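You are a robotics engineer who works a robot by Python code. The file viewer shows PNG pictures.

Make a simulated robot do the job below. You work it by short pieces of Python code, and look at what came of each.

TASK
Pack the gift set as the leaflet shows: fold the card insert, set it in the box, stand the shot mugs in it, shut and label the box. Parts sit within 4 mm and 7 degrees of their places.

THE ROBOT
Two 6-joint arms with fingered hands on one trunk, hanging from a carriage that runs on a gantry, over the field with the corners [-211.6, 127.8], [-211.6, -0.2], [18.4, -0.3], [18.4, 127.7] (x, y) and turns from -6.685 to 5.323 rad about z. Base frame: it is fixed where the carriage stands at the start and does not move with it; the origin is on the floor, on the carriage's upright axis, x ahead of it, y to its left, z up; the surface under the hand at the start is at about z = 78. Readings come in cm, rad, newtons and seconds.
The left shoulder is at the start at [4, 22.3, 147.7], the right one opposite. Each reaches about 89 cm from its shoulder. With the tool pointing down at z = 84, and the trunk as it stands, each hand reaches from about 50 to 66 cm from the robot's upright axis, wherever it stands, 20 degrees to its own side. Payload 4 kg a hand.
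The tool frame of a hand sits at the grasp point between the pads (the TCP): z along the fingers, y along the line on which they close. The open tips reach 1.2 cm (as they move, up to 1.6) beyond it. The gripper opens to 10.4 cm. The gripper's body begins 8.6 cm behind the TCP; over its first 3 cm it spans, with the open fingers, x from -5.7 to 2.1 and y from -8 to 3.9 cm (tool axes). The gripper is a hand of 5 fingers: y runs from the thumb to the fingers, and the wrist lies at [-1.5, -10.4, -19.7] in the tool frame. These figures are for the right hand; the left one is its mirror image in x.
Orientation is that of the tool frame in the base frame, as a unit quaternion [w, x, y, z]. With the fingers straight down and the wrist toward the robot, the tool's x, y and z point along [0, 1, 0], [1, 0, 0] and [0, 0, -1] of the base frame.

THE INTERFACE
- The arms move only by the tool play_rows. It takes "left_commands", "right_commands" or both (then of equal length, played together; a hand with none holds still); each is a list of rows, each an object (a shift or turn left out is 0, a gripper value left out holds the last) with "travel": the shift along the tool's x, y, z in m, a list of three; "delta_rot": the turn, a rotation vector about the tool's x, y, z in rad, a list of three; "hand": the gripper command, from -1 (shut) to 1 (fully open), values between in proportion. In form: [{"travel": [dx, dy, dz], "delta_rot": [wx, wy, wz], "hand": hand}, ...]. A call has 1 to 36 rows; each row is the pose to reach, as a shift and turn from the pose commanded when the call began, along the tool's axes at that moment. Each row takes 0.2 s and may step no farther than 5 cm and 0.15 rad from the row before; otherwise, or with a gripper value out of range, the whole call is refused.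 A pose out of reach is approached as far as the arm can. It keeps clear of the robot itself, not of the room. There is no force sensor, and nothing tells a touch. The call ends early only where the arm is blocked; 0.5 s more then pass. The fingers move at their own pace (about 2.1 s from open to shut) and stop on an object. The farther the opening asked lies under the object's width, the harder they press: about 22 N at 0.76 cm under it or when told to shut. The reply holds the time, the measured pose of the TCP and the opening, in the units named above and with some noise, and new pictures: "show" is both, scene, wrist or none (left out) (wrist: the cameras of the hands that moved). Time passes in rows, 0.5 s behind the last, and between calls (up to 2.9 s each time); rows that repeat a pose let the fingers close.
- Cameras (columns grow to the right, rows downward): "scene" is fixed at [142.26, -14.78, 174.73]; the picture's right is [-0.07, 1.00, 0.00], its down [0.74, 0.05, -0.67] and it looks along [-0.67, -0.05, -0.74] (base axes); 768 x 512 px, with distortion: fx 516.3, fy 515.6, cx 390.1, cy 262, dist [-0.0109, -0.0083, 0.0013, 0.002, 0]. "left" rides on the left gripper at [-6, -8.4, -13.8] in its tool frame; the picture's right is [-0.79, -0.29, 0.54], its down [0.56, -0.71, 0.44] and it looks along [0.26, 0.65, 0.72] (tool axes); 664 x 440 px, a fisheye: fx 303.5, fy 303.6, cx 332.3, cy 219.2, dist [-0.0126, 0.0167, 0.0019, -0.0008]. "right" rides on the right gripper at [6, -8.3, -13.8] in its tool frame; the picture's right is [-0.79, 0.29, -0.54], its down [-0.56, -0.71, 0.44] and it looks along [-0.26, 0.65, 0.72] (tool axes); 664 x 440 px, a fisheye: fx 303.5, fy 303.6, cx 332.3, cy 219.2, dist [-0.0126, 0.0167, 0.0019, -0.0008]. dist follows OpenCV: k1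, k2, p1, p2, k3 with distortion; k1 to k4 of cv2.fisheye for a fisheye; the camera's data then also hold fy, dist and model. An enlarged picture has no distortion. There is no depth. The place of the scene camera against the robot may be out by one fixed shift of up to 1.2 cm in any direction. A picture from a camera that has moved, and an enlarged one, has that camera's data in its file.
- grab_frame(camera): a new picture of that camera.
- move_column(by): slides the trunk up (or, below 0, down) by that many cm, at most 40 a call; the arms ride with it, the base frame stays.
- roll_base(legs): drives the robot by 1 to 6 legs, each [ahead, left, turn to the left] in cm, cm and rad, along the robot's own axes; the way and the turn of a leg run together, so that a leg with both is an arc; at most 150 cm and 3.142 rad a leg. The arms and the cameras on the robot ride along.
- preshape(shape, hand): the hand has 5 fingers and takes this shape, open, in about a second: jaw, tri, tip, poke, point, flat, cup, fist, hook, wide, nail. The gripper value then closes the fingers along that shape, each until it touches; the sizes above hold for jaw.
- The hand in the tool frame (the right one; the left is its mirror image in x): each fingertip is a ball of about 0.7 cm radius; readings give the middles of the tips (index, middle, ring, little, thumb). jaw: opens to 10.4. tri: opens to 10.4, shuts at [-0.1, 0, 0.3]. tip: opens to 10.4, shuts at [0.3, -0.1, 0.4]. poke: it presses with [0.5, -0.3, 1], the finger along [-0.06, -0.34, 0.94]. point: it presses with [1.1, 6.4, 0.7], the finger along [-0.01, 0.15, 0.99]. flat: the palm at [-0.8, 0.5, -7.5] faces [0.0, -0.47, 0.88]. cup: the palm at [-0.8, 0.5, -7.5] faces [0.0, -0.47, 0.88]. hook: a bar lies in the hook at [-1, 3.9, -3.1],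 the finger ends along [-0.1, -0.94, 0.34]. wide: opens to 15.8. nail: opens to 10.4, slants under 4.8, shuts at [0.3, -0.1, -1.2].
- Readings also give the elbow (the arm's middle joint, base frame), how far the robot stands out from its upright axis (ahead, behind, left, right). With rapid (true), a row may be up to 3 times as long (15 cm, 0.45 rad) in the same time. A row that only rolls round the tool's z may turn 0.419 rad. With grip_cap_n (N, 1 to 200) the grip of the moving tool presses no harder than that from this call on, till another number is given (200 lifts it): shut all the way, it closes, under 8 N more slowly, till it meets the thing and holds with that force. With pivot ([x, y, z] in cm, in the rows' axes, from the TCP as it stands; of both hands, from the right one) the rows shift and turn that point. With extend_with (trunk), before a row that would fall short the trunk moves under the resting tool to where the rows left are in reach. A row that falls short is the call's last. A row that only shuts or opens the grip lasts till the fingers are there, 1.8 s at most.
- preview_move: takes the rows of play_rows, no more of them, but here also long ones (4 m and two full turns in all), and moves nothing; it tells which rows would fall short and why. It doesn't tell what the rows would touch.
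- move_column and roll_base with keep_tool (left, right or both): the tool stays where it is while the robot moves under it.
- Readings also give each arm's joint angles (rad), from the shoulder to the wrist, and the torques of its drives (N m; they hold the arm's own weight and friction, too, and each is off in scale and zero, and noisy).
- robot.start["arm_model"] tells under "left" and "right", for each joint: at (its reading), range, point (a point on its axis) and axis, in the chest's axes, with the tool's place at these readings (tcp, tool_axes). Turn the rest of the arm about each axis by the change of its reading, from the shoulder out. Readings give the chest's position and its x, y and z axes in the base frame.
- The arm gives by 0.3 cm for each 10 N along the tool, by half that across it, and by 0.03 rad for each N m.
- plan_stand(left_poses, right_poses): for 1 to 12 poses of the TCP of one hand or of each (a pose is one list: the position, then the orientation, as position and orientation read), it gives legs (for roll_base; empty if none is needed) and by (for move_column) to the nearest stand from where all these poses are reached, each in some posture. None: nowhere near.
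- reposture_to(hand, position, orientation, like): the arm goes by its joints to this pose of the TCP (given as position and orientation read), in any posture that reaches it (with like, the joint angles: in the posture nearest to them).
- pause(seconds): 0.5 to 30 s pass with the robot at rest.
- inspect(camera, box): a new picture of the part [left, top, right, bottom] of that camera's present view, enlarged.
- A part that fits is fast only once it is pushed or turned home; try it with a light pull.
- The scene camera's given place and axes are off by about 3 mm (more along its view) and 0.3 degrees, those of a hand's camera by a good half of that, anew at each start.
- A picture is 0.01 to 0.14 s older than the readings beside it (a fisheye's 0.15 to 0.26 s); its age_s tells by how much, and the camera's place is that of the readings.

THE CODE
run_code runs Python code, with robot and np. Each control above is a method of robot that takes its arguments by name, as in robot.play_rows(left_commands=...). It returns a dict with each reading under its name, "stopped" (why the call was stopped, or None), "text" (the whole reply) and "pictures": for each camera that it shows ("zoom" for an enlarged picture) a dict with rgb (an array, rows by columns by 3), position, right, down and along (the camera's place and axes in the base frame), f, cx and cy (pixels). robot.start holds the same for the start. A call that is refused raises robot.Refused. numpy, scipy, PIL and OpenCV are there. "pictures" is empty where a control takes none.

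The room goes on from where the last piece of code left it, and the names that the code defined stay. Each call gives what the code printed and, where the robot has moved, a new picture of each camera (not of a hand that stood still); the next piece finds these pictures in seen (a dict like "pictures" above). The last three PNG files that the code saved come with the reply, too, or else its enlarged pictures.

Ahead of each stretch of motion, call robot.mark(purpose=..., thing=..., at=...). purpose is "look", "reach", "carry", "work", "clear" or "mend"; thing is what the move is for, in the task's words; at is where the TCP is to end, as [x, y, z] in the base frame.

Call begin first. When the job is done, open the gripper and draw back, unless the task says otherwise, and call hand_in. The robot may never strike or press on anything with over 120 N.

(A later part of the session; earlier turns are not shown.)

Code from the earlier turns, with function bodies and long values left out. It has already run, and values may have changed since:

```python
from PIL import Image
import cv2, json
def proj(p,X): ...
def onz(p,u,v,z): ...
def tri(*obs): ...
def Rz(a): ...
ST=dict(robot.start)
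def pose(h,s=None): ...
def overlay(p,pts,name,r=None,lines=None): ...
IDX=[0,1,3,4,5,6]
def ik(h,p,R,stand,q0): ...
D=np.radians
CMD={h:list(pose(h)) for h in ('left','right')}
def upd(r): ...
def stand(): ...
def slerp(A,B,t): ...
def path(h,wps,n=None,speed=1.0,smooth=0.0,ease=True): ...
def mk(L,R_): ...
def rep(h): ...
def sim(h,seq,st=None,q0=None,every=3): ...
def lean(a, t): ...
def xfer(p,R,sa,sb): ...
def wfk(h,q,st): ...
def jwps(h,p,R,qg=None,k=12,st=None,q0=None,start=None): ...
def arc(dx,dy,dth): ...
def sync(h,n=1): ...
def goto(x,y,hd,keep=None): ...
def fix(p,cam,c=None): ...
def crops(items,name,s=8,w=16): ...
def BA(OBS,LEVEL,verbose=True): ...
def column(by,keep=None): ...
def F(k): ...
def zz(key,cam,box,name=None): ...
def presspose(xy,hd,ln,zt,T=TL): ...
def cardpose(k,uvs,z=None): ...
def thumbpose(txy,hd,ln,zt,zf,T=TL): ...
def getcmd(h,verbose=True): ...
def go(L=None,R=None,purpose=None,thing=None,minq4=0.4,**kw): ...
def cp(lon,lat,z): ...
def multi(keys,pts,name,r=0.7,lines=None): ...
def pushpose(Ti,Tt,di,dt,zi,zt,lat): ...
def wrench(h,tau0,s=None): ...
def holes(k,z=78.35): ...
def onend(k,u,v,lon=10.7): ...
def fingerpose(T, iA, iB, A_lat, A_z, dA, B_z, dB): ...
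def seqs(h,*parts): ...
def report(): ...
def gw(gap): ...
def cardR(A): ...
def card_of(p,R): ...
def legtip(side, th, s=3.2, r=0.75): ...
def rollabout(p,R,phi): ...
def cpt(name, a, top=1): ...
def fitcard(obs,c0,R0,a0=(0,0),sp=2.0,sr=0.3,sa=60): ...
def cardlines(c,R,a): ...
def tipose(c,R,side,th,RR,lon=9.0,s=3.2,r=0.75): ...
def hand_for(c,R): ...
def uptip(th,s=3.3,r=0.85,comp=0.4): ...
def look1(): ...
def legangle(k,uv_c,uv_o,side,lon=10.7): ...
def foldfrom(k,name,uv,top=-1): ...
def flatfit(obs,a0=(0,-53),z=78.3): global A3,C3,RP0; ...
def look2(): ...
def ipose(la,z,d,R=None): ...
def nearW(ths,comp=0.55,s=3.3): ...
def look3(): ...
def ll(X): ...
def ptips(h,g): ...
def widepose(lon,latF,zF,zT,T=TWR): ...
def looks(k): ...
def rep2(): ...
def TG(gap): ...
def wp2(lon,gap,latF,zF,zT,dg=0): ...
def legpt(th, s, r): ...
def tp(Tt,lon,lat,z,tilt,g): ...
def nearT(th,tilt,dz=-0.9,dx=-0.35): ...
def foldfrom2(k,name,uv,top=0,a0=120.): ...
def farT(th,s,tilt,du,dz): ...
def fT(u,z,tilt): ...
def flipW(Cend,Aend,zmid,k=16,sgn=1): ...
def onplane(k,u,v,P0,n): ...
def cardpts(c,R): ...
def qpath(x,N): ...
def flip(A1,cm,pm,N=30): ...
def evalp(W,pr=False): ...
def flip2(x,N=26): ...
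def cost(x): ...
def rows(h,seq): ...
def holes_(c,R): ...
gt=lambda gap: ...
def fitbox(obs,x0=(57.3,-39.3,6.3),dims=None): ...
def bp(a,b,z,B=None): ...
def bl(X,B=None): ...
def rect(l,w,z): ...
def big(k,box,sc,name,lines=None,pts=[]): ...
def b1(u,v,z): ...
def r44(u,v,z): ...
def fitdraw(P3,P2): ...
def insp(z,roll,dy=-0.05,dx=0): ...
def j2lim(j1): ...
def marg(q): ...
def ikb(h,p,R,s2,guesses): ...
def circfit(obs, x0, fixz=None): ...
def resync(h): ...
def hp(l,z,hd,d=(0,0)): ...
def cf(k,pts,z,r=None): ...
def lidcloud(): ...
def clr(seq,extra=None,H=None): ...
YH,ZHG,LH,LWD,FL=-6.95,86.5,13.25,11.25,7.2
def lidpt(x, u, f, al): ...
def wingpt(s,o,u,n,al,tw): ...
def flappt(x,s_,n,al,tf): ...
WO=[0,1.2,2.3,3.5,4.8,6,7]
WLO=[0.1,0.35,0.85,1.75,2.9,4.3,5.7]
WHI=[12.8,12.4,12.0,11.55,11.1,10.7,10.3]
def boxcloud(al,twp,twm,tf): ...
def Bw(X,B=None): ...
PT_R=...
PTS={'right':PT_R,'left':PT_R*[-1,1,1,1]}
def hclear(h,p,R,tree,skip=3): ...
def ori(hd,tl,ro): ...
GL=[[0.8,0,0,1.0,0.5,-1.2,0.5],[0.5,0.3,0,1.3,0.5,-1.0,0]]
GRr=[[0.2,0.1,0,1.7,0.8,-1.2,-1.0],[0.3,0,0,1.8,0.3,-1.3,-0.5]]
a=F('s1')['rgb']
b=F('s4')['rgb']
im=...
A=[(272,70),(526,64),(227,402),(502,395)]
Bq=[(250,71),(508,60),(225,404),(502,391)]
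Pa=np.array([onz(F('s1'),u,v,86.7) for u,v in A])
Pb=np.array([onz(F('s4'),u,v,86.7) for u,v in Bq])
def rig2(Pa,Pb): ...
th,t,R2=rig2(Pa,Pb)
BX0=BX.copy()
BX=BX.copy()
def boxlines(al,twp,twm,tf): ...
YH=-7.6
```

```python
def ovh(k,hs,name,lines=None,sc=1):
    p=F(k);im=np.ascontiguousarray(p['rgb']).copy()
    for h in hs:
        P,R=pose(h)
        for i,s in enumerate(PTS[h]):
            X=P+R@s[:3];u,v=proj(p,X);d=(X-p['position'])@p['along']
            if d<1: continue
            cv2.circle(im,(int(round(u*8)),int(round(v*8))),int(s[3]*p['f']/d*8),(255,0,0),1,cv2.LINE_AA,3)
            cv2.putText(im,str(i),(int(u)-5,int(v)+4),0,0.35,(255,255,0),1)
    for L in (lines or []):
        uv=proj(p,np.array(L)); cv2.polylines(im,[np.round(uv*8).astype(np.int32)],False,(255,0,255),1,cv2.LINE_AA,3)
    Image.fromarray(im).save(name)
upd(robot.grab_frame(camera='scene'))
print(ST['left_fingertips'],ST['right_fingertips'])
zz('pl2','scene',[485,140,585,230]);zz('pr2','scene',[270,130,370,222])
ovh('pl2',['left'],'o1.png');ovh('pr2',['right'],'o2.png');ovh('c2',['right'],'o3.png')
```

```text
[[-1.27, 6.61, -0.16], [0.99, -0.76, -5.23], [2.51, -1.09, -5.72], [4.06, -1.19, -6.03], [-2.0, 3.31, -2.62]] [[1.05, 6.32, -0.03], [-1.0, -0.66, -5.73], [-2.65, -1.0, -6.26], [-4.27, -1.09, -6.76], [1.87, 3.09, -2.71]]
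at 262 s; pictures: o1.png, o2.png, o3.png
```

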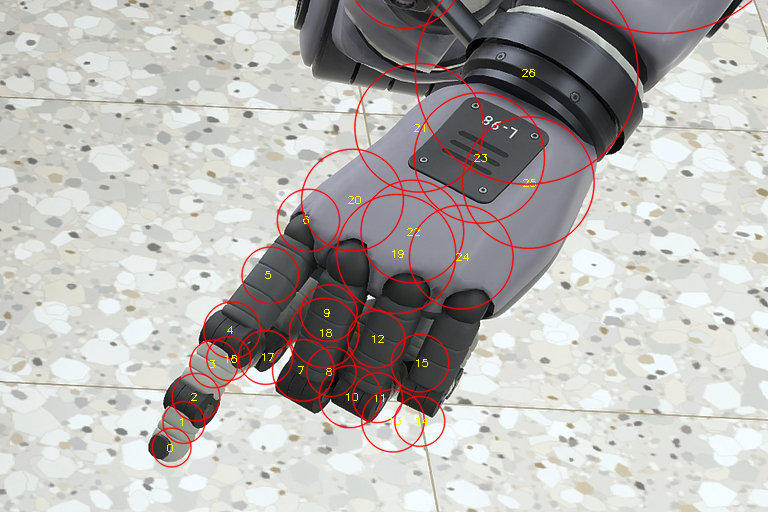

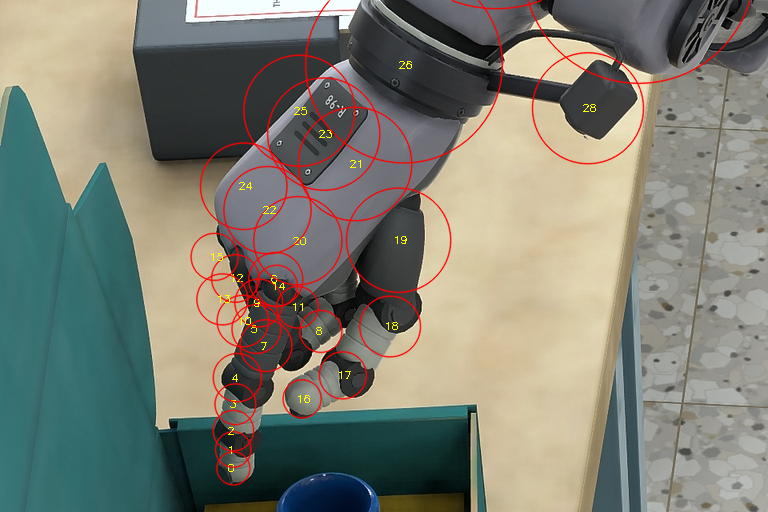

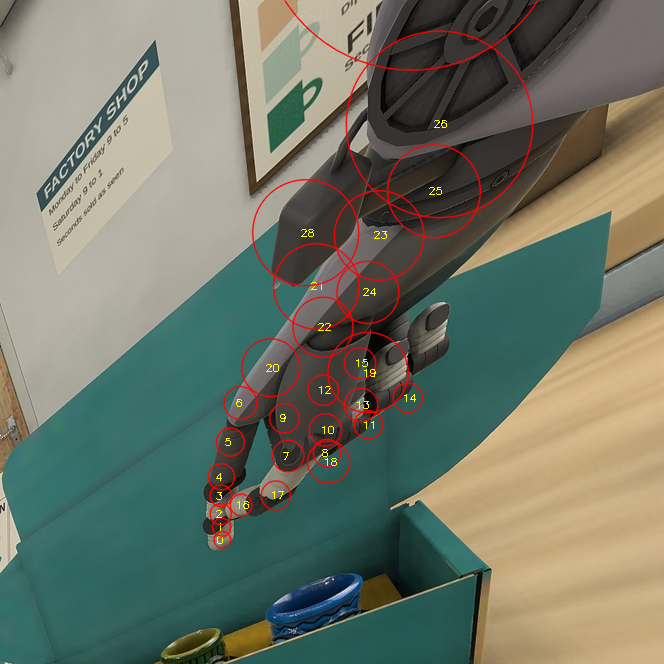

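```python
PT_R[16]=[1.87,3.09,-2.71,0.72];PT_R[17]=[1.5,0.8,-2.6,1.05];PT_R[18]=[1.1,-1.7,-4.0,1.3]
for i,x in((7,-1.0),(10,-2.85),(13,-4.7)):
    dz=0 if i==7 else(-0.3 if i==10 else -0.9)
    PT_R[i]=[x,2.7,-4.1+dz,1.1];PT_R[i+1]=[x,0.0,-3.9+dz,0.95];PT_R[i+2]=[x,3.0,-6.3+dz,1.0]
PTS['right']=PT_R.copy();PTS['left']=PT_R*[-1,1,1,1]
from scipy.spatial import cKDTree
def wcloud(al,twp,twm,tf,yh=None):
    global YH
    old=YH
    if yh is not None: YH=yh
    P=boxcloud(al,twp,twm,tf);YH=old
    return np.array([BX[0],BX[1],0])+P@Rz(D(BX[2])).T
def wpt(s,o,u,n,al,tw,yh):
    global YH
    old=YH;YH=yh;p=bp(*wingpt(s,o,u,n,al,tw));YH=old;return p
ST2=[(-8,0,6.2,1.5,-7.6),(0,5,6.2,.85,-7.3),(12,17,6.1,.85,-7.0),(17,45,5.5,.85,-6.95),(14,70,5.2,.85,-6.95),(11,93,5,.85,-6.95),(30,92,5,.85,-6.95),(48,90,5,.85,-6.95)]
TR2=[cKDTree(wcloud(al,tw,tw,0,yh)) for al,tw,o,n,yh in ST2]
def evalo(h,st,o3,u=8.8):
    s=1 if h=='left' else -1;R=ori(*o3);m=[];c=[];q=None;qs=[]
    for (al,tw,o,n,yh),T in zip(ST2,TR2):
        p=wpt(s,o,u,n,al,tw,yh)-R@PTS[h][0,:3]
        q,e,P=ikb(h,p,R,st,([q] if q is not None else [])+(GL if h=='left' else GRr))
        if e>0.1: return None
        m.append(marg(q));c.append(hclear(h,p,R,T));qs.append(q)
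    return min(m),min(c),qs
import itertools
for bh in(-52,-59,-66):
    st=(18.4,-0.1,D(bh),123.4)
    for h,grid in(('left',itertools.product((-100,-90,-80,-70,-60),(-10,0,10,20),(-40,-30,-20,-10))),('right',itertools.product((-20,-10,0,10),(30,40,50),(10,20,30,40)))):
        res=[]
        for o3 in grid:
            e=evalo(h,st,o3)
            if e and e[0]>0.15: res.append((round(min(e[1][0],1.5)+min(e[0],0.5)*2,2),o3,round(e[0],2),np.round(e[1],2).tolist()))
        res.sort(reverse=True);print(bh,h);[print('   ',x) for x in res[:5]]
```

```text
-52 left
    (np.float64(1.52), (-80, 20, -40), np.float64(0.52), [0.52, 3.0])
    (np.float64(1.52), (-80, 10, -40), np.float64(0.45), [0.61, 3.0])
    (np.float64(1.42), (-70, 10, -40), np.float64(0.58), [0.42, 3.0])
    (np.float64(1.39), (-80, 0, -40), np.float64(0.29), [0.81, 3.0])
    (np.float64(1.37), (-70, 20, -40), np.float64(0.64), [0.37, 3.0])
-52 right
    (2.5, (10, 50, 10), np.float64(0.6), [1.79, 3.0])
    (2.5, (0, 50, 30), np.float64(0.54), [2.14, 3.0])
    (2.5, (0, 50, 20), np.float64(0.58), [1.85, 3.0])
    (2.5, (0, 40, 30), np.float64(0.53), [2.0, 3.0])
    (2.5, (-10, 50, 40), np.float64(0.6), [2.21, 3.0])
-59 left
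    (np.float64(1.61), (-80, 10, -40), np.float64(0.53), [0.61, 3.0])
    (np.float64(1.55), (-70, 0, -40), np.float64(0.48), [0.59, 3.0])
    (np.float64(1.54), (-80, 0, -40), np.float64(0.37), [0.81, 3.0])
    (np.float64(1.52), (-80, 20, -40), np.float64(0.66), [0.52, 3.0])
    (np.float64(1.48), (-90, 10, -40), np.float64(0.32), [0.84, 3.0])
-59 right
    (2.5, (10, 50, 10), np.float64(0.54), [1.79, 3.0])
    (2.5, (0, 50, 20), np.float64(0.59), [1.85, 3.0])
    (2.5, (-10, 50, 30), np.float64(0.59), [1.93, 3.0])
    (2.5, (-20, 50, 40), np.float64(0.54), [2.01, 3.0])
    (np.float64(2.47), (-10, 50, 40), np.float64(0.48), [2.21, 3.0])
-66 left
    (np.float64(1.72), (-90, 20, -40), np.float64(0.53), [0.72, 3.0])
    (np.float64(1.7), (-80, 0, -40), np.float64(0.45), [0.81, 3.0])
    (np.float64(1.7), (-90, 10, -40), np.float64(0.43), [0.84, 3.0])
    (np.float64(1.64), (-90, 0, -40), np.float64(0.3), [1.04, 3.0])
    (np.float64(1.61), (-80, 10, -40), np.float64(0.59), [0.61, 3.0])
-66 right
    (np.float64(2.2), (-10, 50, 40), np.float64(0.35), [2.21, 3.0])
    (np.float64(2.19), (0, 50, 30), np.float64(0.35), [2.14, 3.0])
    (np.float64(2.11), (10, 50, 20), np.float64(0.3), [2.06, 3.0])
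    (np.float64(1.96), (10, 40, 20), np.float64(0.23), [1.89, 3.0])
    (np.float64(1.94), (0, 40, 30), np.float64(0.22), [2.0, 3.0])
at 262 s; pictures: none, as the robot has not moved
```

```python
resync('left');resync('right')
OL=ori(-80,10,-40);OR=ori(-10,50,30)
TIP={'left':np.array([-1.07,6.32,-0.03]),'right':np.array([1.05,6.32,-0.03])}
def fp(h,X,R): return (np.array(X,float)-R@TIP[h],R)
T0=TR2[0]
s0=stand();s1=(18.4,-0.1,D(-59),123.4)
def basepath(s0,x,y,hd,n=10):
    d=Rz(-s0[2])@[x-s0[0],y-s0[1],0];a=arc(d[0],d[1],D(hd)-s0[2]);out=[];p=np.array(s0[:2],float);th=s0[2]
    for i in range(n):
        p=p+(Rz(th+a[2]/n/2)@[a[0]/n,a[1]/n,0])[:2];th+=a[2]/n;out.append((p[0],p[1],th,s0[3]))
    return out
BP_=basepath(s0,18.4,-0.1,-59);print(np.round(BP_,2))
preR=fp('right',wpt(-1,7.0,9.2,3.0,-8,0,-7.6),OR)
for nm,(p,R) in(('cur',CMD['right']),('pre',preR)):
    q=np.array(ST['right_joint angles'])
    out=[]
    for s in [s0]+BP_:
        q,e,P=ik('right',p,R,s,q);out.append((round(e,1),round(marg(q),2)))
    print(nm,p.round(1),[(float(a),float(b)) for a,b in out],q.round(2),P[3].round(0),P[5].round(0))
for s in BP_:
    p,R=xfer(*CMD['left'],s0,s);print(p.round(1),np.round(hclear('left',p,R,T0,0),1))
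```

```text
left shift [-0.    0.01  0.05] vs meas [-0.   -0.02  0.02]
right shift [ 0.06  0.03 -0.02] vs meas [ 0.01 -0.07 -0.05]
[[ -0.75   0.75  -0.25 123.49]
 [  1.34   1.4   -0.34 123.49]
 [  3.47   1.87  -0.42 123.49]
 [  5.64   2.15  -0.51 123.49]
 [  7.82   2.24  -0.6  123.49]
 [ 10.     2.15  -0.68 123.49]
 [ 12.17   1.86  -0.77 123.49]
 [ 14.3    1.39  -0.86 123.49]
 [ 16.39   0.73  -0.94 123.49]
 [ 18.41  -0.1   -1.03 123.49]]
cur [ 49.8 -39.2  92. ] [(0.0, 0.32), (0.0, 0.35), (0.0, -0.01), (0.0, -0.38), (4.6, -0.46), (10.2, -0.49), (16.3, -0.53), (23.2, -0.57), (31.8, -0.61), (48.4, -0.65), (54.1, -0.93)] [ 0.08 -0.38  0.    1.73 -2.05 -0.87 -0.33] [ 15. -13.  92.] [ 30. -38. 102.]
pre [ 36.9 -54.7  90. ] [(0.0, 0.98), (0.0, 0.88), (0.0, 0.8), (0.0, 0.74), (0.0, 0.69), (0.0, 0.64), (0.0, 0.6), (0.0, 0.56), (0.0, 0.53), (0.0, 0.5), (0.0, 0.48)] [ 0.46  0.21  0.    0.93 -1.33  1.4   1.72] [  4. -34.  95.] [ 16. -62.  92.]
[ 62.8   2.  100.1] [32.  0.]
[ 64.8  -2.8 100.1] [27.6  0. ]
[ 66.3  -7.8 100.1] [23.4  0. ]
[ 67.4 -13.  100.1] [19.7  0. ]
[ 68.  -18.2 100.1] [16.9  0. ]
[ 68.2 -23.4 100.1] [15.3  0. ]
[ 68.  -28.6 100.1] [12.9  0. ]
[ 67.2 -33.8 100.1] [8. 0.]
[ 66.1 -38.9 100.1] [3.2 0. ]
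[ 64.5 -43.9 100.1] [-0.4  1. ]
at 262 s; pictures: scene
```

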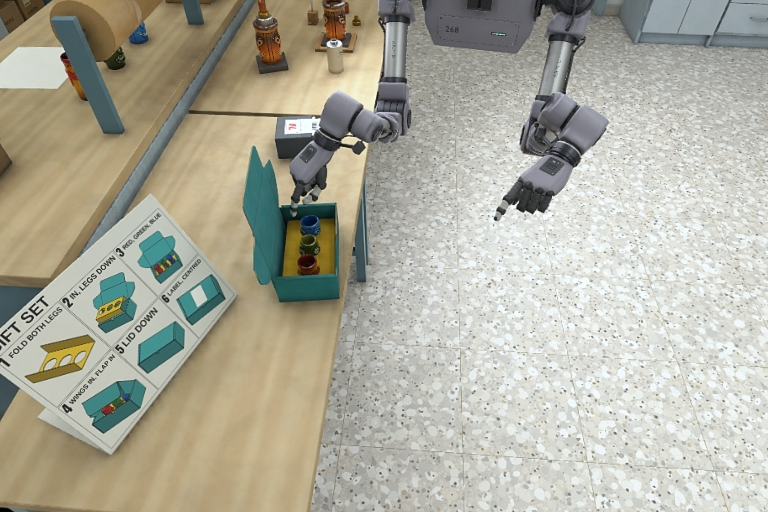

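```python
zz('d1','scene',[270,108,335,165],'d1.png')
for k in('lab','lab2','lab3','r57','m12'):
    p=F(k);print(k,np.round(p['position'],1),round(p['f']),p['rgb'].shape)
Image.fromarray(F('lab')['rgb']).save('a1.png');Image.fromarray(F('lab3')['rgb']).save('a2.png')
```

```text
lab [142.4 -14.6 174.4] 3742 (512, 768, 3)
lab2 [ 33.3 -32.8 102.9] 853 (664, 664, 3)
lab3 [142.4 -14.6 174.4] 4844 (512, 768, 3)
r57 [ 45.1 -29.1 102.5] 155 (664, 664, 3)
m12 [142.4 -14.6 174.4] 3584 (512, 768, 3)
at 262 s; pictures: d1.png, a1.png, a2.png
```

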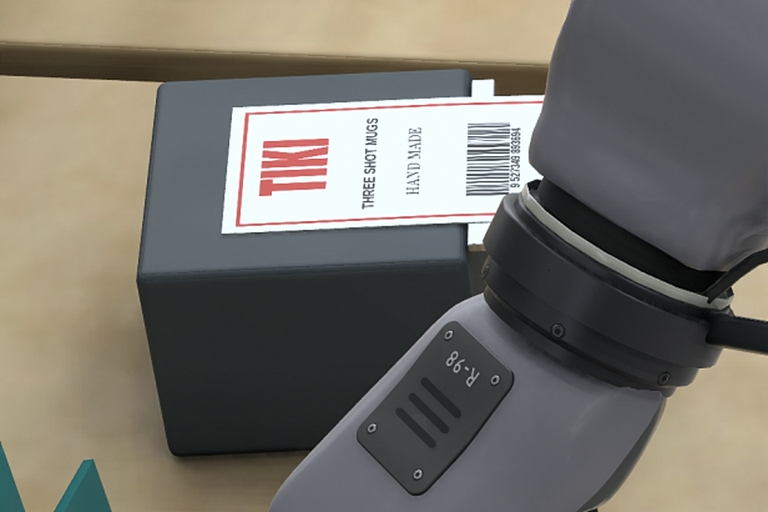

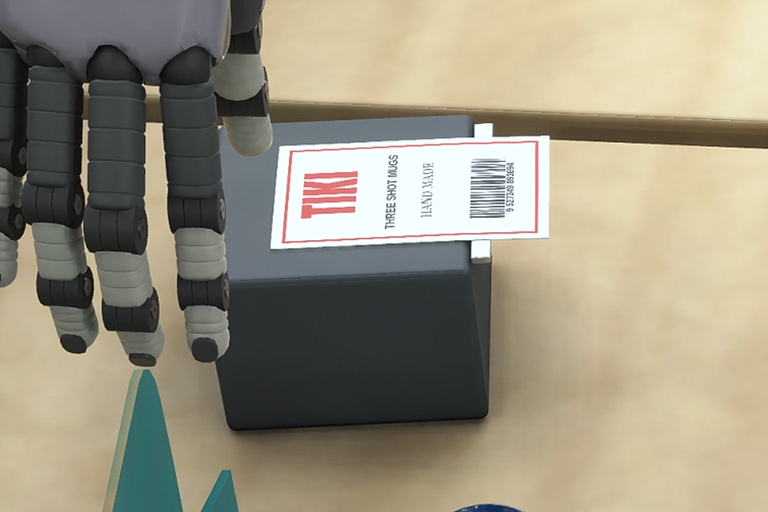

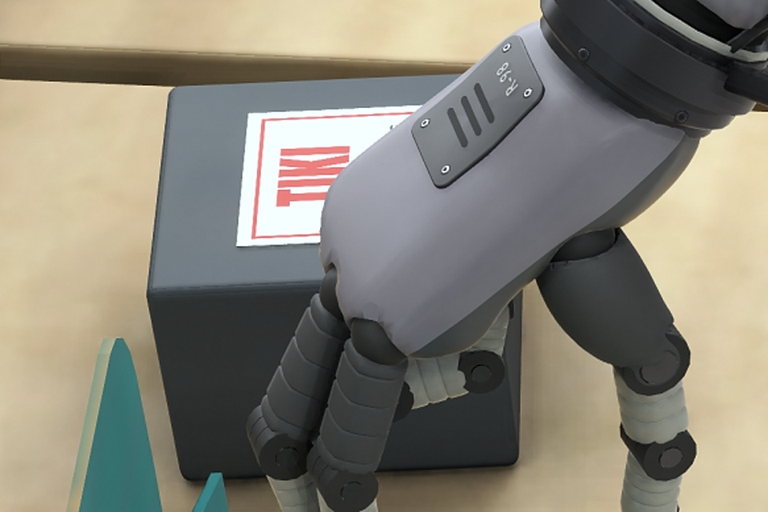

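```python
b1=onz(F('d1'),171,457,78.1);print('bottom',b1.round(2), onz(F('lab'),228,431,78.1).round(2), onz(F('lab'),490,418,78.1).round(2))
for z in(86,87,88,89):
    print(z,onz(F('d1'),136,277,z).round(2),onz(F('lab'),472,268,z).round(2))
Image.fromarray(F('lab2')['rgb']).save('a1.png')
```

```text
bottom [ 15.59 -57.49  78.1 ] [ 15.58 -57.53  78.1 ] [ 13.86 -46.65  78.1 ]
86 [ 16.42 -57.22  86.  ] [ 14.46 -46.45  86.  ]
87 [ 17.85 -56.74  87.  ] [ 15.91 -46.09  87.  ]
88 [ 19.27 -56.26  88.  ] [ 17.35 -45.73  88.  ]
89 [ 20.7  -55.78  89.  ] [ 18.8  -45.37  89.  ]
at 262 s; pictures: a1.png
```

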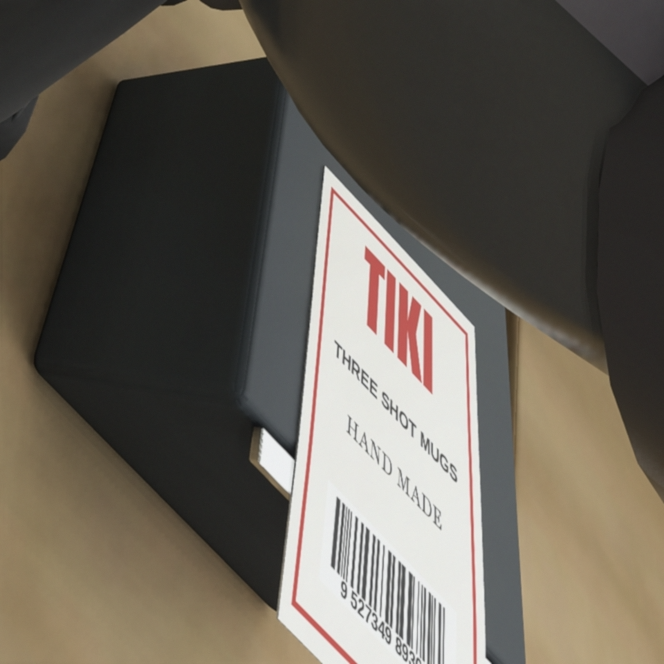

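```python
c1=tri((F('lab'),271,249),(F('lab2'),325,166));c2=tri((F('lab'),279,146),(F('lab2'),474,325));c3=tri((F('lab'),548,238),(F('lab2'),278,619))
print(c1,c2,c3)
print(tri((F('lab'),490,262),(F('lab2'),251,456)), tri((F('lab'),490,418),(F('lab2'),35,365)), tri((F('lab'),228,431),(F('lab2'),117,81)))
for z in(85.4,85.6,85.8):
    C=np.array([onz(F('lab'),u,v,z) for u,v in((271,249),(279,146),(550,136),(548,238))]);print(z,C.round(2).tolist(),np.linalg.norm(C-np.roll(C,1,0),axis=1).round(2))
```

```text
(array([ 13.16, -55.07,  85.71]), [0.1, 0.1]) (array([  5.71, -56.26,  85.78]), [0.1, 0.1]) (array([ 10.95, -43.97,  85.31]), [0.09, 0.09])
(array([ 12.98, -46.05,  85.42]), [0.1, 0.1]) (array([ 13.81, -46.76,  78.2 ]), [0.15, 0.15]) (array([ 15.43, -57.59,  78.01]), [0.03, 0.03])
85.4 [[12.87, -55.16, 85.4], [5.31, -56.4, 85.4], [3.68, -45.01, 85.4], [11.23, -43.9, 85.4]] [11.39  7.66 11.51  7.63]
85.6 [[13.16, -55.07, 85.6], [5.62, -56.31, 85.6], [3.99, -44.94, 85.6], [11.52, -43.83, 85.6]] [11.36  7.65 11.48  7.62]
85.8 [[13.46, -54.98, 85.8], [5.93, -56.22, 85.8], [4.3, -44.87, 85.8], [11.82, -43.76, 85.8]] [11.34  7.63 11.46  7.6 ]
at 262 s; pictures: none, as the robot has not moved
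```

```python
LC=np.array([onz(F('lab'),u,v,85.6) for u,v in((271,249),(279,146),(550,136),(548,238))])
d0=np.array([15.55,-57.5,85.6]);du=np.array([-1.7,10.8,0]);du/=np.linalg.norm(du);dv=np.array([-du[1],du[0],0])
DISP=np.array([d0+du*a+dv*b for a in np.linspace(0,14.2,15) for b in np.linspace(0,11.5,12)]);TD=cKDTree(DISP)
def armclear(P,tree,rf=4.3,rw=5.2):
    pts=np.linspace(P[3],P[5],12);d=tree.query(pts)[0]-np.r_[5.5,[rf]*10,rw];return d.min()
def evalo2(h,st,o3,u=8.8,neg=True):
    s=1 if h=='left' else -1;R=ori(*o3);m=[];c=[];q=None;qs=[];dc=[]
    for (al,tw,o,n,yh),T in zip(ST2,TR2):
        p=wpt(s,o,u,n,al,tw,yh)-R@PTS[h][0,:3]
        q,e,P=ikb(h,p,R,st,([q] if q is not None else [])+(GL if h=='left' else GRr))
        if e>0.1: return None
        m.append(marg(q));c.append(hclear(h,p,R,T));qs.append(q);dc.append(min(armclear(P,TD),hclear(h,p,R,TD)[0]))
    return min(m),min(c),min(dc),qs
for bh in(-52,-59):
    st=(18.4,-0.1,D(bh),123.4);res=[]
    for o3 in itertools.product((-30,-20,-10,0,10),(20,30,40,50),(10,20,30,40)):
        e=evalo2('right',st,o3)
        if e and e[0]>0.1: res.append((round(float(min(e[1][0],1.5)+min(e[0],0.5)*2+min(e[2],4)/2),2),o3,round(float(e[0]),2),np.round(e[1],2).tolist(),round(float(e[2]),1),e[3][0][IDX].round(2).tolist(),e[3][-1][IDX].round(2).tolist()))
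    res.sort(reverse=True);print(bh);[print('   ',x) for x in res[:10]]
```

```text
-52
    (4.34, (-10, 20, 40), 0.42, [1.93, 3.0], 4.4, [0.39, 0.41, 1.65, 1.53, -1.5, -0.32], [0.08, 0.11, 1.95, 1.22, -1.49, -0.33])
    (4.3, (0, 30, 20), 0.4, [1.58, 3.0], 4.9, [0.33, 0.42, 1.74, 1.49, -1.38, -0.63], [0.03, 0.08, 2.01, 1.16, -1.4, -0.66])
    (4.29, (10, 30, 10), 0.42, [1.46, 3.0], 5.3, [0.38, 0.41, 1.71, 1.47, -1.44, -0.78], [0.07, 0.08, 2.0, 1.14, -1.45, -0.8])
    (4.26, (10, 30, 20), 0.38, [1.77, 3.0], 4.0, [0.47, 0.39, 1.54, 1.56, -1.57, -0.77], [0.15, 0.12, 1.87, 1.28, -1.53, -0.75])
    (4.23, (-10, 30, 30), 0.38, [1.71, 3.0], 3.9, [0.28, 0.44, 1.76, 1.53, -1.29, -0.5], [-0.02, 0.09, 2.01, 1.2, -1.31, -0.54])
    (4.19, (-10, 20, 30), 0.34, [1.69, 3.0], 6.7, [0.34, 0.4, 1.81, 1.38, -1.45, -0.31], [0.04, 0.03, 2.07, 1.01, -1.5, -0.37])
    (4.15, (-20, 20, 40), 0.32, [1.83, 3.0], 5.5, [0.26, 0.43, 1.84, 1.43, -1.32, -0.17], [-0.03, 0.04, 2.08, 1.07, -1.38, -0.25])
    (4.1, (0, 20, 30), 0.3, [1.69, 3.0], 5.6, [0.47, 0.38, 1.62, 1.45, -1.62, -0.47], [0.15, 0.08, 1.94, 1.15, -1.61, -0.46])
    (4.09, (0, 20, 20), 0.29, [1.54, 3.0], 7.1, [0.4, 0.38, 1.78, 1.32, -1.55, -0.47], [0.1, 0.01, 2.05, 0.96, -1.6, -0.53])
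    (4.02, (-20, 30, 30), 0.26, [1.52, 3.0], 5.2, [0.15, 0.42, 1.93, 1.37, -1.12, -0.34], [-0.13, -0.01, 2.12, 1.02, -1.21, -0.48])
-59
    (4.13, (0, 30, 30), 0.32, [1.9, 3.0], 4.1, [0.54, 0.21, 1.43, 1.46, -1.62, -0.69], [0.2, -0.04, 1.77, 1.21, -1.6, -0.69])
    (4.03, (-10, 20, 40), 0.27, [1.93, 3.0], 5.4, [0.52, 0.2, 1.53, 1.38, -1.64, -0.38], [0.17, -0.08, 1.85, 1.1, -1.64, -0.41])
    (4.02, (0, 30, 20), 0.26, [1.58, 3.0], 5.7, [0.46, 0.21, 1.62, 1.35, -1.53, -0.69], [0.12, -0.1, 1.91, 1.05, -1.55, -0.75])
    (4.0, (-10, 30, 30), 0.25, [1.71, 3.0], 4.7, [0.4, 0.22, 1.65, 1.39, -1.46, -0.55], [0.07, -0.09, 1.92, 1.1, -1.48, -0.62])
    (3.99, (10, 30, 20), 0.25, [1.77, 3.0], 5.3, [0.6, 0.19, 1.4, 1.41, -1.69, -0.83], [0.24, -0.06, 1.76, 1.16, -1.67, -0.83])
    (3.99, (10, 30, 10), 0.27, [1.46, 3.0], 6.4, [0.5, 0.19, 1.59, 1.32, -1.58, -0.85], [0.16, -0.11, 1.89, 1.03, -1.6, -0.9])
    (3.97, (10, 40, 10), 0.46, [1.6, 3.0], 3.1, [0.46, 0.23, 1.51, 1.51, -1.47, -0.99], [0.13, -0.03, 1.81, 1.25, -1.45, -1.02])
    (3.82, (10, 30, 30), 0.16, [1.81, 3.0], 4.5, [0.71, 0.18, 1.17, 1.46, -1.79, -0.84], [0.33, -0.03, 1.59, 1.27, -1.73, -0.78])
    (3.82, (0, 20, 30), 0.16, [1.69, 3.0], 7.0, [0.59, 0.17, 1.49, 1.3, -1.74, -0.54], [0.24, -0.11, 1.82, 1.02, -1.74, -0.55])
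    (3.81, (0, 20, 40), 0.15, [1.62, 3.0], 5.3, [0.66, 0.18, 1.29, 1.4, -1.8, -0.53], [0.3, -0.05, 1.68, 1.18, -1.76, -0.49])
at 262 s; pictures: none, as the robot has not moved
```

```python
ST1=(18.4,-0.1,D(-54),123.4)
OL=ori(-80,10,-40);OR=ori(-10,25,35)
print(evalo2('right',ST1,(-10,25,35))[:3],evalo2('left',ST1,(-80,10,-40))[:3])
def fpt(x,s_,n,al,tf,yh=-6.95):
    global YH
    old=YH;YH=yh;p=bp(*flappt(x,s_,n,al,tf));YH=old;return p
FS=[(48,0),(52,20),(52,50),(52,80),(52,106),(58,107),(65,107)]
FT=[cKDTree(wcloud(al,89,89,tf,-6.95)) for al,tf in FS]
for xb in(0,-3):
    res=[]
    for o3 in itertools.product((-100,-90,-80,-70,-60,-50),(-10,0,10,20),(-40,-30,-20,-10,0)):
        R=ori(*o3);q=None;m=[];c=[];ok=True
        for (al,tf),T in zip(FS,FT):
            p,_=fp('left',fpt(xb,4.7,.85,al,tf),R)
            q,e,P=ikb('left',p,R,ST1,([q] if q is not None else [])+GL)
            if e>0.1: ok=False;break
            m.append(marg(q));c.append(hclear('left',p,R,T))
        if ok and min(m)>0: res.append((round(float(min(min(c)[0],1.0)+min(min(m),0.5)*2),2),o3,round(float(min(m)),2),np.round(min(c),2).tolist(),q[IDX].round(2).tolist()))
    res.sort(reverse=True);print('left',xb);[print('   ',x) for x in res[:6]]
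for xb in(-6,-3,0):
    res=[]
    for o3 in itertools.product((-30,-20,-10,0,10,20),(10,20,30,40),(20,30,40,50)):
        R=ori(*o3);p,_=fp('right',bp(xb,-7.75,85.3),R)
        q,e,P=ikb('right',p,R,ST1,GRr)
        c=min(hclear('right',p,R,T) for T in FT);dz=((p+PTS['right'][:,:3]@R.T)[:,2]-PTS['right'][:,3]).min()-78.1;da=armclear(P,TD)
        if e<0.1 and marg(q)>0: res.append((round(float(min(c[0],1.0)+min(marg(q),0.5)*2+min(da,4)/2),2),o3,round(float(marg(q)),2),np.round(c,2).tolist(),round(float(dz),1),round(float(da),1),q[IDX].round(2).tolist()))
    res.sort(reverse=True);print('right',xb);[print('   ',x) for x in res[:6]]
```

```text
(np.float64(0.44931648305232663), (np.float64(1.8575468821294185), 3), np.float64(4.477822171436386)) (np.float64(0.47363728292540785), (np.float64(0.61360799535849), 3), np.float64(56.393310494096326))
left 0
    (1.18, (-70, 0, -40), 0.09, [1.01, 7.0], [0.01, 0.12, 2.16, 0.82, -1.51, 0.24])
    (1.06, (-80, 10, -20), 0.05, [0.96, 10.0], [-0.0, 0.01, 2.21, 0.6, -1.52, -0.17])
    (1.02, (-60, 0, -40), 0.01, [1.01, 3.0], [-0.06, -0.02, 2.24, 0.6, -1.48, 0.3])
    (1.02, (-70, 10, -30), 0.02, [0.98, 16.0], [-0.07, 0.02, 2.22, 0.64, -1.4, 0.01])
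    (1.02, (-80, 20, -20), 0.03, [0.95, 16.0], [-0.11, 0.07, 2.2, 0.73, -1.25, -0.27])
    (1.02, (-90, 10, -10), 0.02, [0.97, 16.0], [0.05, -0.02, 2.19, 0.56, -1.59, -0.38])
left -3
    (1.09, (-70, 0, -40), 0.04, [1.01, 7.0], [-0.01, -0.01, 2.2, 0.71, -1.57, 0.2])
    (0.96, (-100, 20, 0), 0.02, [0.92, 16.0], [-0.06, -0.06, 2.23, 0.62, -1.41, -0.68])
    (0.86, (-70, 10, -40), 0.03, [0.81, 3.0], [-0.11, 0.03, 2.2, 0.8, -1.34, 0.05])
    (0.8, (-90, 20, -10), 0.01, [0.79, 10.0], [-0.09, -0.07, 2.23, 0.62, -1.38, -0.5])
    (0.62, (-80, 10, -30), 0.06, [0.51, 13.0], [-0.03, 0.02, 2.19, 0.76, -1.5, -0.1])
    (0.5, (-70, 20, -40), 0.04, [0.42, 3.0], [-0.18, 0.07, 2.17, 0.93, -1.12, -0.13])
right -6
    (3.6, (20, 30, 20), 0.3, [1.12, 16.0], 5.1, 11.3, [0.8, 0.03, 0.75, 1.23, -1.6, -1.28])
    (3.58, (20, 20, 20), 0.29, [1.07, 16.0], 6.5, 11.8, [0.78, -0.01, 0.91, 1.04, -1.66, -1.11])
    (3.54, (10, 30, 30), 0.36, [0.82, 17.0], 4.2, 9.4, [0.74, 0.04, 0.81, 1.3, -1.57, -1.12])
    (3.51, (10, 20, 30), 0.32, [0.87, 16.0], 5.3, 10.5, [0.73, 0.01, 0.95, 1.12, -1.63, -0.93])
    (3.44, (20, 10, 20), 0.22, [1.24, 16.0], 6.5, 13.1, [0.79, -0.07, 0.97, 0.85, -1.73, -0.99])
    (3.42, (10, 40, 20), 0.51, [0.42, 16.0], 3.6, 5.7, [0.6, 0.06, 0.99, 1.43, -1.44, -1.26])
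right -3
    (3.6, (20, 20, 20), 0.3, [1.08, 16.0], 6.5, 14.5, [0.86, -0.06, 0.75, 1.01, -1.59, -1.15])
    (3.59, (20, 10, 20), 0.29, [1.24, 16.0], 6.5, 15.7, [0.87, -0.11, 0.82, 0.82, -1.66, -1.03])
    (3.59, (10, 20, 30), 0.36, [0.87, 16.0], 5.3, 12.8, [0.8, -0.04, 0.81, 1.08, -1.57, -0.97])
    (3.45, (10, 10, 30), 0.31, [0.84, 17.0], 6.4, 14.0, [0.82, -0.08, 0.87, 0.9, -1.64, -0.82])
    (3.39, (10, 30, 20), 0.5, [0.4, 16.0], 5.1, 9.0, [0.63, -0.02, 1.05, 1.18, -1.45, -1.08])
    (3.29, (10, 40, 20), 0.43, [0.44, 16.0], 3.6, 8.0, [0.66, 0.01, 0.88, 1.4, -1.4, -1.3])
right 0
    (3.37, (10, 30, 20), 0.48, [0.41, 17.0], 5.1, 11.3, [0.7, -0.07, 0.93, 1.15, -1.41, -1.12])
    (3.36, (10, 20, 20), 0.47, [0.43, 16.0], 6.5, 12.7, [0.71, -0.11, 1.01, 0.94, -1.48, -0.96])
    (3.28, (20, 10, 20), 0.14, [1.24, 16.0], 6.5, 19.5, [0.99, -0.15, 0.59, 0.8, -1.55, -1.08])
    (3.28, (10, 10, 30), 0.22, [0.84, 17.0], 6.4, 17.2, [0.92, -0.12, 0.67, 0.88, -1.55, -0.88])
    (3.19, (10, 10, 20), 0.38, [0.43, 17.0], 6.5, 14.7, [0.76, -0.17, 1.02, 0.74, -1.57, -0.84])
    (3.15, (10, 20, 30), 0.13, [0.88, 16.0], 5.3, 16.4, [0.92, -0.08, 0.58, 1.07, -1.49, -1.05])
at 262 s; pictures: none, as the robot has not moved
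```

```python
def flapres(st,xb,top=3):
    res=[]
    for o3 in itertools.product((-100,-90,-80,-70,-60),(-10,0,10,20),(-40,-30,-20,-10)):
        R=ori(*o3);q=None;m=[];c=[];ok=True
        for (al,tf),T in zip(FS,FT):
            p,_=fp('left',fpt(xb,4.7,.85,al,tf),R)
            q,e,P=ikb('left',p,R,st,([q] if q is not None else [])+GL)
            if e>0.1: ok=False;break
            m.append(marg(q));c.append(hclear('left',p,R,T))
        if ok and min(m)>0: res.append((round(float(min(min(c)[0],1.0)+min(min(m),0.5)*2),2),o3,round(float(min(m)),2),np.round(min(c),2).tolist(),q[IDX].round(2).tolist()))
    res.sort(reverse=True);print('left',xb);[print('   ',x) for x in res[:top]]
def stopres(st,xb,top=3):
    res=[]
    for o3 in itertools.product((-10,0,10,20),(10,20,30,40),(20,30,40,50)):
        R=ori(*o3);p,_=fp('right',bp(xb,-7.75,85.3),R)
        q,e,P=ikb('right',p,R,st,GRr)
        c=min(hclear('right',p,R,T) for T in FT);da=armclear(P,TD)
        if e<0.1 and marg(q)>0: res.append((round(float(min(c[0],1.0)+min(marg(q),0.5)*2+min(da,4)/2),2),o3,round(float(marg(q)),2),np.round(c,2).tolist(),round(float(da),1),q[IDX].round(2).tolist()))
    res.sort(reverse=True);print('right',xb);[print('   ',x) for x in res[:top]]
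for bh in(-59,-62):
    st=(18.4,-0.1,D(bh),123.4);print('====',bh)
    for o3 in((0,30,30),(-5,30,30),(-10,25,40),(-5,35,25)): print(o3,evalo2('right',st,o3)[:3])
    flapres(st,0);stopres(st,-2)
```

```text
==== -59
(0, 30, 30) (np.float64(0.31679752918934123), (np.float64(1.9049047068512417), 3), np.float64(4.062471529704182))
(-5, 30, 30) (np.float64(0.3747801788607381), (np.float64(1.8105691922218625), 3), np.float64(4.2765914618360545))
(-10, 25, 40) (np.float64(0.34110621814113906), (np.float64(2.0205494472977104), 3), np.float64(4.145079437549328))
(-5, 35, 25) (np.float64(0.3656292587866473), (np.float64(1.6896176051962142), 3), np.float64(3.6821044830966967))
left 0
    (1.07, (-70, -10, -40), 0.06, [0.95, 3.0], [0.03, 0.27, 2.21, 0.87, -1.6, 0.49])
    (1.04, (-70, 0, -40), 0.02, [1.01, 7.0], [-0.09, 0.3, 2.23, 0.89, -1.35, 0.36])
    (0.97, (-100, 10, -10), 0.08, [0.82, 10.0], [0.02, 0.28, 2.19, 0.85, -1.5, -0.33])
right -2
    (3.3, (10, 20, 20), 0.45, [0.41, 16.0], 13.5, [0.76, -0.17, 0.92, 0.91, -1.5, -1.01])
    (3.21, (10, 10, 20), 0.38, [0.45, 17.0], 15.4, [0.8, -0.22, 0.93, 0.71, -1.57, -0.9])
    (3.13, (10, 30, 20), 0.37, [0.39, 16.0], 11.6, [0.76, -0.12, 0.82, 1.12, -1.43, -1.18])
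==== -62
(0, 30, 30) (np.float64(0.26775949813372923), (np.float64(1.9049047068512417), 3), np.float64(4.545063486098708))
(-5, 30, 30) (np.float64(0.18306983525959286), (np.float64(1.8105691922218625), 3), np.float64(4.652293030194953))
(-10, 25, 40) (np.float64(0.24514414808413898), (np.float64(2.0205494472977104), 3), np.float64(4.511956947458111))
(-5, 35, 25) (np.float64(0.12747027674557532), (np.float64(1.6896176051962142), 3), np.float64(4.023525053567387))
left 0
    (0.99, (-70, -10, -40), 0.02, [0.95, 3.0], [-0.04, 0.39, 2.25, 0.93, -1.48, 0.56])
    (0.98, (-100, 0, -20), 0.15, [0.68, 3.0], [0.11, 0.39, 2.13, 1.0, -1.64, -0.11])
    (0.89, (-100, 10, -10), 0.04, [0.82, 10.0], [-0.05, 0.4, 2.23, 0.89, -1.39, -0.25])
right -2
    (3.14, (10, 10, 20), 0.35, [0.45, 17.0], 16.9, [0.86, -0.27, 0.81, 0.69, -1.53, -0.94])
    (3.09, (10, 20, 20), 0.34, [0.41, 16.0], 14.7, [0.82, -0.22, 0.79, 0.89, -1.47, -1.07])
    (2.86, (0, 20, 30), 0.41, [0.04, 17.0], 12.7, [0.76, -0.2, 0.86, 0.95, -1.46, -0.89])
at 262 s; pictures: none, as the robot has not moved
```

```python
def margs(h,poses,st):
    q=None;m=[];dc=[]
    for p,R in poses:
        q,e,P=ikb(h,p,R,st,([q] if q is not None else [])+(GL if h=='left' else GRr))
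        if e>0.1: return -1,0
        m.append(marg(q));dc.append(armclear(P,TD))
    return min(m),min(dc)
def wposes(h,o3,u=8.8): 
    s=1 if h=='left' else -1;R=ori(*o3);return [fp(h,wpt(s,o,u,n,al,tw,yh),R) for al,tw,o,n,yh in [ST2[i] for i in(0,3,5,7)]]
def fposes(o3,xb): return [fp('left',fpt(xb,4.7,.85,al,tf),ori(*o3)) for al,tf in [FS[i] for i in(0,2,4,6)]]
res=[]
for y,bh,cz in itertools.product((-0.1,2,4),(-52,-56,-60),(123.4,127,130)):
    st=(18.4,y,D(bh),cz)
    a=max((margs('left',wposes('left',o),st)[0],o) for o in((-80,10,-40),(-80,20,-40),(-80,0,-40)))
    b=max((min(margs('right',wposes('right',o),st)[0],margs('right',wposes('right',o),st)[1]/8),o) for o in((-5,30,30),(-10,25,35),(-15,30,30),(-10,35,25)))
    c=max((margs('left',fposes(o,0),st)[0],o) for o in((-70,0,-40),(-80,10,-20),(-90,10,-10),(-80,20,-20)))
    d=max((margs('right',[fp('right',bp(-3,-7.75,85.3),ori(*o))],st)[0],o) for o in((10,20,30),(10,30,20),(20,20,20),(10,20,20)))
    res.append((round(float(min(a[0],b[0],c[0],d[0])),2),(y,bh,cz),[(round(float(x[0]),2),x[1]) for x in(a,b,c,d)]))
res.sort(reverse=True);[print(x) for x in res[:10]];print([x for x in res if x[1][2]==123.4])
```

```text
(0.22, (-0.1, -52, 130), [(0.22, (-80, 10, -40)), (0.57, (-5, 30, 30)), (0.24, (-70, 0, -40)), (0.45, (10, 20, 20))])
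(0.19, (2, -56, 127), [(0.4, (-80, 10, -40)), (0.53, (-10, 35, 25)), (0.19, (-70, 0, -40)), (0.28, (10, 20, 20))])
(0.19, (-0.1, -52, 127), [(0.38, (-80, 10, -40)), (0.55, (-5, 30, 30)), (0.19, (-70, 0, -40)), (0.49, (10, 30, 20))])
(0.18, (2, -52, 127), [(0.18, (-80, 10, -40)), (0.54, (-5, 30, 30)), (0.19, (-80, 20, -20)), (0.46, (10, 20, 20))])
(0.18, (-0.1, -56, 130), [(0.42, (-80, 10, -40)), (0.49, (-5, 30, 30)), (0.18, (-70, 0, -40)), (0.28, (10, 20, 20))])
(0.17, (4, -56, 123.4), [(0.41, (-80, 20, -40)), (0.5, (-15, 30, 30)), (0.17, (-70, 0, -40)), (0.3, (10, 20, 20))])
(0.14, (2, -52, 123.4), [(0.39, (-80, 20, -40)), (0.5, (-10, 25, 35)), (0.14, (-80, 20, -20)), (0.51, (10, 30, 20))])
(0.13, (2, -56, 123.4), [(0.54, (-80, 20, -40)), (0.47, (-10, 35, 25)), (0.13, (-70, 0, -40)), (0.44, (10, 20, 20))])
(0.13, (-0.1, -52, 123.4), [(0.53, (-80, 20, -40)), (0.44, (-5, 30, 30)), (0.13, (-70, 0, -40)), (0.5, (10, 30, 20))])
(0.13, (-0.1, -56, 127), [(0.54, (-80, 10, -40)), (0.47, (-5, 30, 30)), (0.13, (-70, 0, -40)), (0.46, (10, 20, 20))])
[(0.17, (4, -56, 123.4), [(0.41, (-80, 20, -40)), (0.5, (-15, 30, 30)), (0.17, (-70, 0, -40)), (0.3, (10, 20, 20))]), (0.14, (2, -52, 123.4), [(0.39, (-80, 20, -40)), (0.5, (-10, 25, 35)), (0.14, (-80, 20, -20)), (0.51, (10, 30, 20))]), (0.13, (2, -56, 123.4), [(0.54, (-80, 20, -40)), (0.47, (-10, 35, 25)), (0.13, (-70, 0, -40)), (0.44, (10, 20, 20))]), (0.13, (-0.1, -52, 123.4), [(0.53, (-80, 20, -40)), (0.44, (-5, 30, 30)), (0.13, (-70, 0, -40)), (0.5, (10, 30, 20))]), (0.11, (4, -52, 123.4), [(0.19, (-80, 20, -40)), (0.51, (-10, 25, 35)), (0.11, (-80, 20, -20)), (0.45, (10, 20, 20))]), (0.08, (2, -60, 123.4), [(0.66, (-80, 20, -40)), (0.37, (-5, 30, 30)), (0.08, (-70, 0, -40)), (0.3, (10, 20, 20))]), (0.08, (-0.1, -56, 123.4), [(0.63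, (-80, 20, -40)), (0.44, (-5, 30, 30)), (0.08, (-70, 0, -40)), (0.49, (10, 30, 20))]), (0.03, (-0.1, -60, 123.4), [(0.68, (-80, 20, -40)), (0.34, (-5, 30, 30)), (0.03, (-70, 0, -40)), (0.43, (10, 20, 20))]), (-0.1, (4, -60, 123.4), [(0.56, (-80, 20, -40)), (0.51, (-10, 35, 25)), (0.13, (-70, 0, -40)), (-0.1, (10, 20, 20))])]
at 262 s; pictures: none, as the robot has not moved
```

```python
s0=stand();s1=(18.3,3.0,D(-55),s0[3])
OL=ori(-80,10,-40);OR=ori(-10,28,32)
print(evalo2('right',s1,(-10,28,32))[:3],evalo2('left',s1,(-80,10,-40))[:3])
BP_=basepath(s0,18.3,3.0,-55,12)
R0=CMD['right'][1]
wR=[fp('right',bp(-10,-1.5,94),slerp(R0,OR,0.25)),fp('right',bp(-19,-3.0,95.5),slerp(R0,OR,0.65)),fp('right',bp(-22.5,-8,95.8),slerp(R0,OR,0.92)),fp('right',bp(-21.5,-11.5,95.8),OR)]
SR=path('right',wR,speed=0.75,smooth=1.0)
preL=fp('left',bp(23.0,-9.0,97.5),OL)
pL=xfer(*preL,s1,s0);print(pL[0])
SL=path('left',[tuple(pL)],n=len(SR))
qR=sim('right',SR);qL=sim('left',SL)
print([round(float(hclear('right',p,R,T0,0)[0]),1) for p,R,g in SR])
out=[];q=qR
for s in BP_:
    q,e,P=ik('right',*SR[-1][:2],s,q);p,R=xfer(*pL,s0,s);out.append((e,marg(q),armclear(P,TD),hclear('left',p,R,T0,0)[0]))
print(np.round(out,2),q.round(2))
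```

```text
(np.float64(0.5029071226530917), (np.float64(1.7697762695967714), 3), np.float64(4.435526830730374)) (np.float64(0.4051055957329072), (np.float64(0.61360799535849), 3), np.float64(56.393310494096326))
[71.35358333 14.96225582 95.70257754]
   2 [ 44.6 -39.7  92.8] e0.0 [ 0.32  0.    1.99 -0.28 -1.65  0.5 ] elb [ 11. -25.  92.] wr [ 34. -35. 112.]
   5 [ 38.4 -41.6  93.3] e0.0 [-0.02  0.44  2.3   0.21 -1.44  0.74] elb [ -2. -38.  92.] wr [ 24. -40. 110.]
   8 [ 33.4 -44.6  93.3] e4.7 [-0.75  1.39  2.2  -0.23 -0.43  1.93] elb [-10. -56. 117.] wr [ 18. -45. 106.]
   9 [ 32.3 -46.1  93.2] e5.5 [-0.75  1.33  2.08 -0.3  -0.26  1.93] elb [-11. -55. 115.] wr [ 17. -47. 103.]
   10 [ 31.5 -47.9  93. ] e8.1 [-0.74  1.31  1.86 -0.52 -0.    2.14] elb [-11. -55. 115.] wr [ 16. -52. 101.]
   11 [ 31.1 -49.8  92.8] e11.6 [-0.76  1.28  1.75 -0.35  0.19  1.94] elb [-12. -54. 114.] wr [ 15. -56.  98.]
   12 [ 31.  -51.9  92.5] e6.4 [-0.69  1.24  1.72  0.13  0.33  1.43] elb [-12. -54. 113.] wr [ 15. -60.  98.]
   13 [ 31.6 -53.7  92.4] e5.6 [-0.67  1.24  1.65  0.13  0.41  1.43] elb [-12. -54. 113.] wr [ 15. -62.  98.]
   14 [ 32.  -54.6  92.3] e4.6 [-0.65  1.25  1.61  0.13  0.46  1.44] elb [-12. -54. 113.] wr [ 15. -63.  98.]
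right rows 15 worst 11.63 jump 0.62
   2 [62.2  8.  99.4] e0.0 [ 0.54  0.08  1.83  0.6  -1.47 -0.28] elb [25. 21. 96.] wr [ 52.  21. 114.]
   5 [64.7  9.9 98.4] e0.0 [ 0.63  0.19  1.64  0.8  -1.44 -0.23] elb [28. 24. 98.] wr [ 56.  25. 113.]
   8 [67.1 11.8 97.4] e0.0 [ 0.74  0.26  1.39  0.98 -1.43 -0.25] elb [ 31.  26. 101.] wr [ 61.  28. 111.]
   11 [69.6 13.7 96.4] e0.0 [ 0.91  0.3   1.01  1.1  -1.44 -0.35] elb [ 34.  27. 106.] wr [ 65.  31. 109.]
   14 [71.4 15.  95.7] e0.1 [ 1.23  0.3   0.36  1.13 -1.39 -0.61] elb [ 38.  26. 115.] wr [ 68.  34. 108.]
left rows 15 worst 0.13 jump 0.23
[4.9, 5.0, 5.0, 4.7, 4.2, 4.1, 4.6, 5.4, 4.8, 4.1, 3.4, 3.1, 3.0, 3.2, 3.4]
[[ 1.45  0.81 10.36 39.96]
 [ 0.    0.92 11.55 36.35]
 [ 0.    0.93 11.55 32.84]
 [ 0.01  0.84 11.55 29.47]
 [ 0.    0.79 11.48 26.32]
 [ 0.    0.76 10.8  23.51]
 [ 0.    0.75 10.13 21.15]
 [ 0.    0.73  9.46 19.44]
 [ 0.    0.66  8.98 16.11]
 [ 0.    0.6   8.75 11.66]
 [ 0.    0.54  8.66  7.41]
 [ 0.    0.49  8.63  4.1 ]] [ 0.48  0.43  0.    1.09 -1.52  1.46  2.16]
at 262 s; pictures: none, as the robot has not moved
```

```python
def ridecheck(h,pose1):
    p0=xfer(*pose1,s1,s0);S=path(h,[tuple(p0)],speed=0.75)
    q=np.array(ST[h+'_joint angles'],float);m=[]
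    for p,R,g in S:
        q,e,P=ik(h,p,R,s0,q);m.append(marg(q) if e<0.2 else -9)
    c0=min(hclear(h,p,R,T0,0)[0] for p,R,g in S);c=[];dc=[]
    for s in BP_:
        p,R=xfer(*p0,s0,s);c.append(hclear(h,p,R,T0,0)[0]);dc.append(armclear(ik(h,p,R,s,q)[2],TD))
    print(h,p0[0].round(1),'rows',len(S),'marg %.2f'%min(m),q[IDX].round(2),'clr0 %.1f'%c0,'ride',np.round(c,1).tolist(),'disp %.1f'%min(dc));return p0
for X in((18.5,-10.5,101),(18.5,-10,100.5),(18,-4,100)): ridecheck('left',fp('left',bp(*X),OL))
for X in((-23,-11,101),(-22,-11.5,101),(-24,-11,99),(-25,-11.5,97),(-21,-11.5,102)): ridecheck('right',fp('right',bp(*X),OR))
```

```text
left [69.9 10.4 99.2] rows 10 marg 0.46 [ 1.    0.25  0.92  1.11 -1.48 -0.27] clr0 36.7 ride [36.7, 33.2, 29.9, 26.8, 23.9, 21.5, 19.7, 17.1, 12.7, 8.5, 4.9, 3.6] disp 60.1
left [69.5 10.7 98.7] rows 10 marg 0.46 [ 0.97  0.26  0.95  1.12 -1.48 -0.27] clr0 36.7 ride [36.7, 33.2, 29.8, 26.7, 23.8, 21.3, 19.3, 17.3, 12.9, 8.6, 4.7, 3.0] disp 60.1
left [64.4 13.9 98.2] rows 10 marg 0.43 [ 0.75  0.37  1.31  1.23 -1.52 -0.12] clr0 36.8 ride [39.0, 35.4, 31.9, 28.5, 25.3, 22.2, 19.5, 17.4, 16.0, 13.3, 9.1, 5.2] disp 62.3
right [ 46.7 -31.3  97.5] rows 21 marg 0.32 [ 0.44  0.55  1.66  1.67 -1.42 -0.43] clr0 3.2 ride [4.0, 2.9, 2.4, 2.2, 1.7, 0.8, 1.6, 3.1, 3.8, 3.6, 4.3, 6.0] disp 7.3
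right [ 47.7 -30.8  97.5] rows 21 marg 0.32 [ 0.47  0.51  1.64  1.64 -1.44 -0.44] clr0 2.3 ride [3.7, 2.9, 1.7, 1.7, 1.3, 0.4, 1.3, 2.5, 3.3, 3.2, 3.9, 5.5] disp 7.2
right [ 46.2 -32.2  95.5] rows 21 marg 0.32 [ 0.42  0.56  1.63  1.69 -1.41 -0.49] clr0 3.5 ride [3.5, 2.4, 1.9, 1.9, 0.9, -0.7, 0.7, 1.9, 2.5, 2.1, 3.5, 5.8] disp 7.0
right [ 46.  -33.3  93.5] rows 21 marg 0.32 [ 0.41  0.57  1.57  1.71 -1.42 -0.56] clr0 2.4 ride [1.4, 0.7, 0.0, -0.1, -0.6, -0.3, -0.5, 1.8, 1.1, 1.7, 4.0, 6.5] disp 7.0
right [ 48.3 -30.   98.5] rows 21 marg 0.32 [ 0.49  0.49  1.65  1.61 -1.45 -0.4 ] clr0 2.2 ride [3.5, 3.4, 1.9, 1.9, 1.3, 1.2, 1.7, 2.9, 4.0, 3.8, 4.5, 5.7] disp 7.3
at 262 s; pictures: none, as the robot has not moved
```

```python
for X in((-26,-8,101),(-27,-10,101),(-28,-10,100),(-26,-10,103),(-25,-7,102)): ridecheck('right',fp('right',bp(*X),OR))
```

```text
right [ 42.6 -32.   97.5] rows 21 marg 0.32 [ 0.31  0.69  1.8   1.8  -1.32 -0.43] clr0 5.1 ride [6.0, 5.5, 5.2, 4.7, 3.3, 3.0, 3.2, 4.6, 6.2, 6.0, 6.8, 8.2] disp 8.0
right [ 43.6 -34.   97.5] rows 21 marg 0.32 [ 0.36  0.69  1.71  1.81 -1.37 -0.47] clr0 4.9 ride [3.9, 4.1, 4.0, 2.6, 1.7, 2.4, 3.6, 5.3, 5.0, 5.7, 7.2, 9.1] disp 8.7
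right [ 43.  -34.8  96.5] rows 21 marg 0.32 [ 0.34  0.71  1.69  1.84 -1.36 -0.51] clr0 4.3 ride [3.7, 3.4, 3.5, 1.8, 1.1, 1.8, 3.6, 4.8, 4.8, 5.8, 7.6, 9.6] disp 8.8
right [ 44.2 -33.2  99.5] rows 21 marg 0.31 [ 0.4   0.68  1.74  1.79 -1.37 -0.41] clr0 5.0 ride [4.3, 4.0, 4.0, 3.9, 3.3, 3.6, 4.8, 6.2, 6.4, 6.7, 7.7, 9.3] disp 8.8
right [ 42.3 -30.6  98.5] rows 21 marg 0.31 [ 0.3   0.68  1.86  1.77 -1.31 -0.37] clr0 5.1 ride [7.3, 6.7, 6.6, 6.3, 4.9, 4.1, 4.2, 4.8, 6.3, 6.9, 7.2, 8.1] disp 7.8
at 262 s; pictures: none, as the robot has not moved
```

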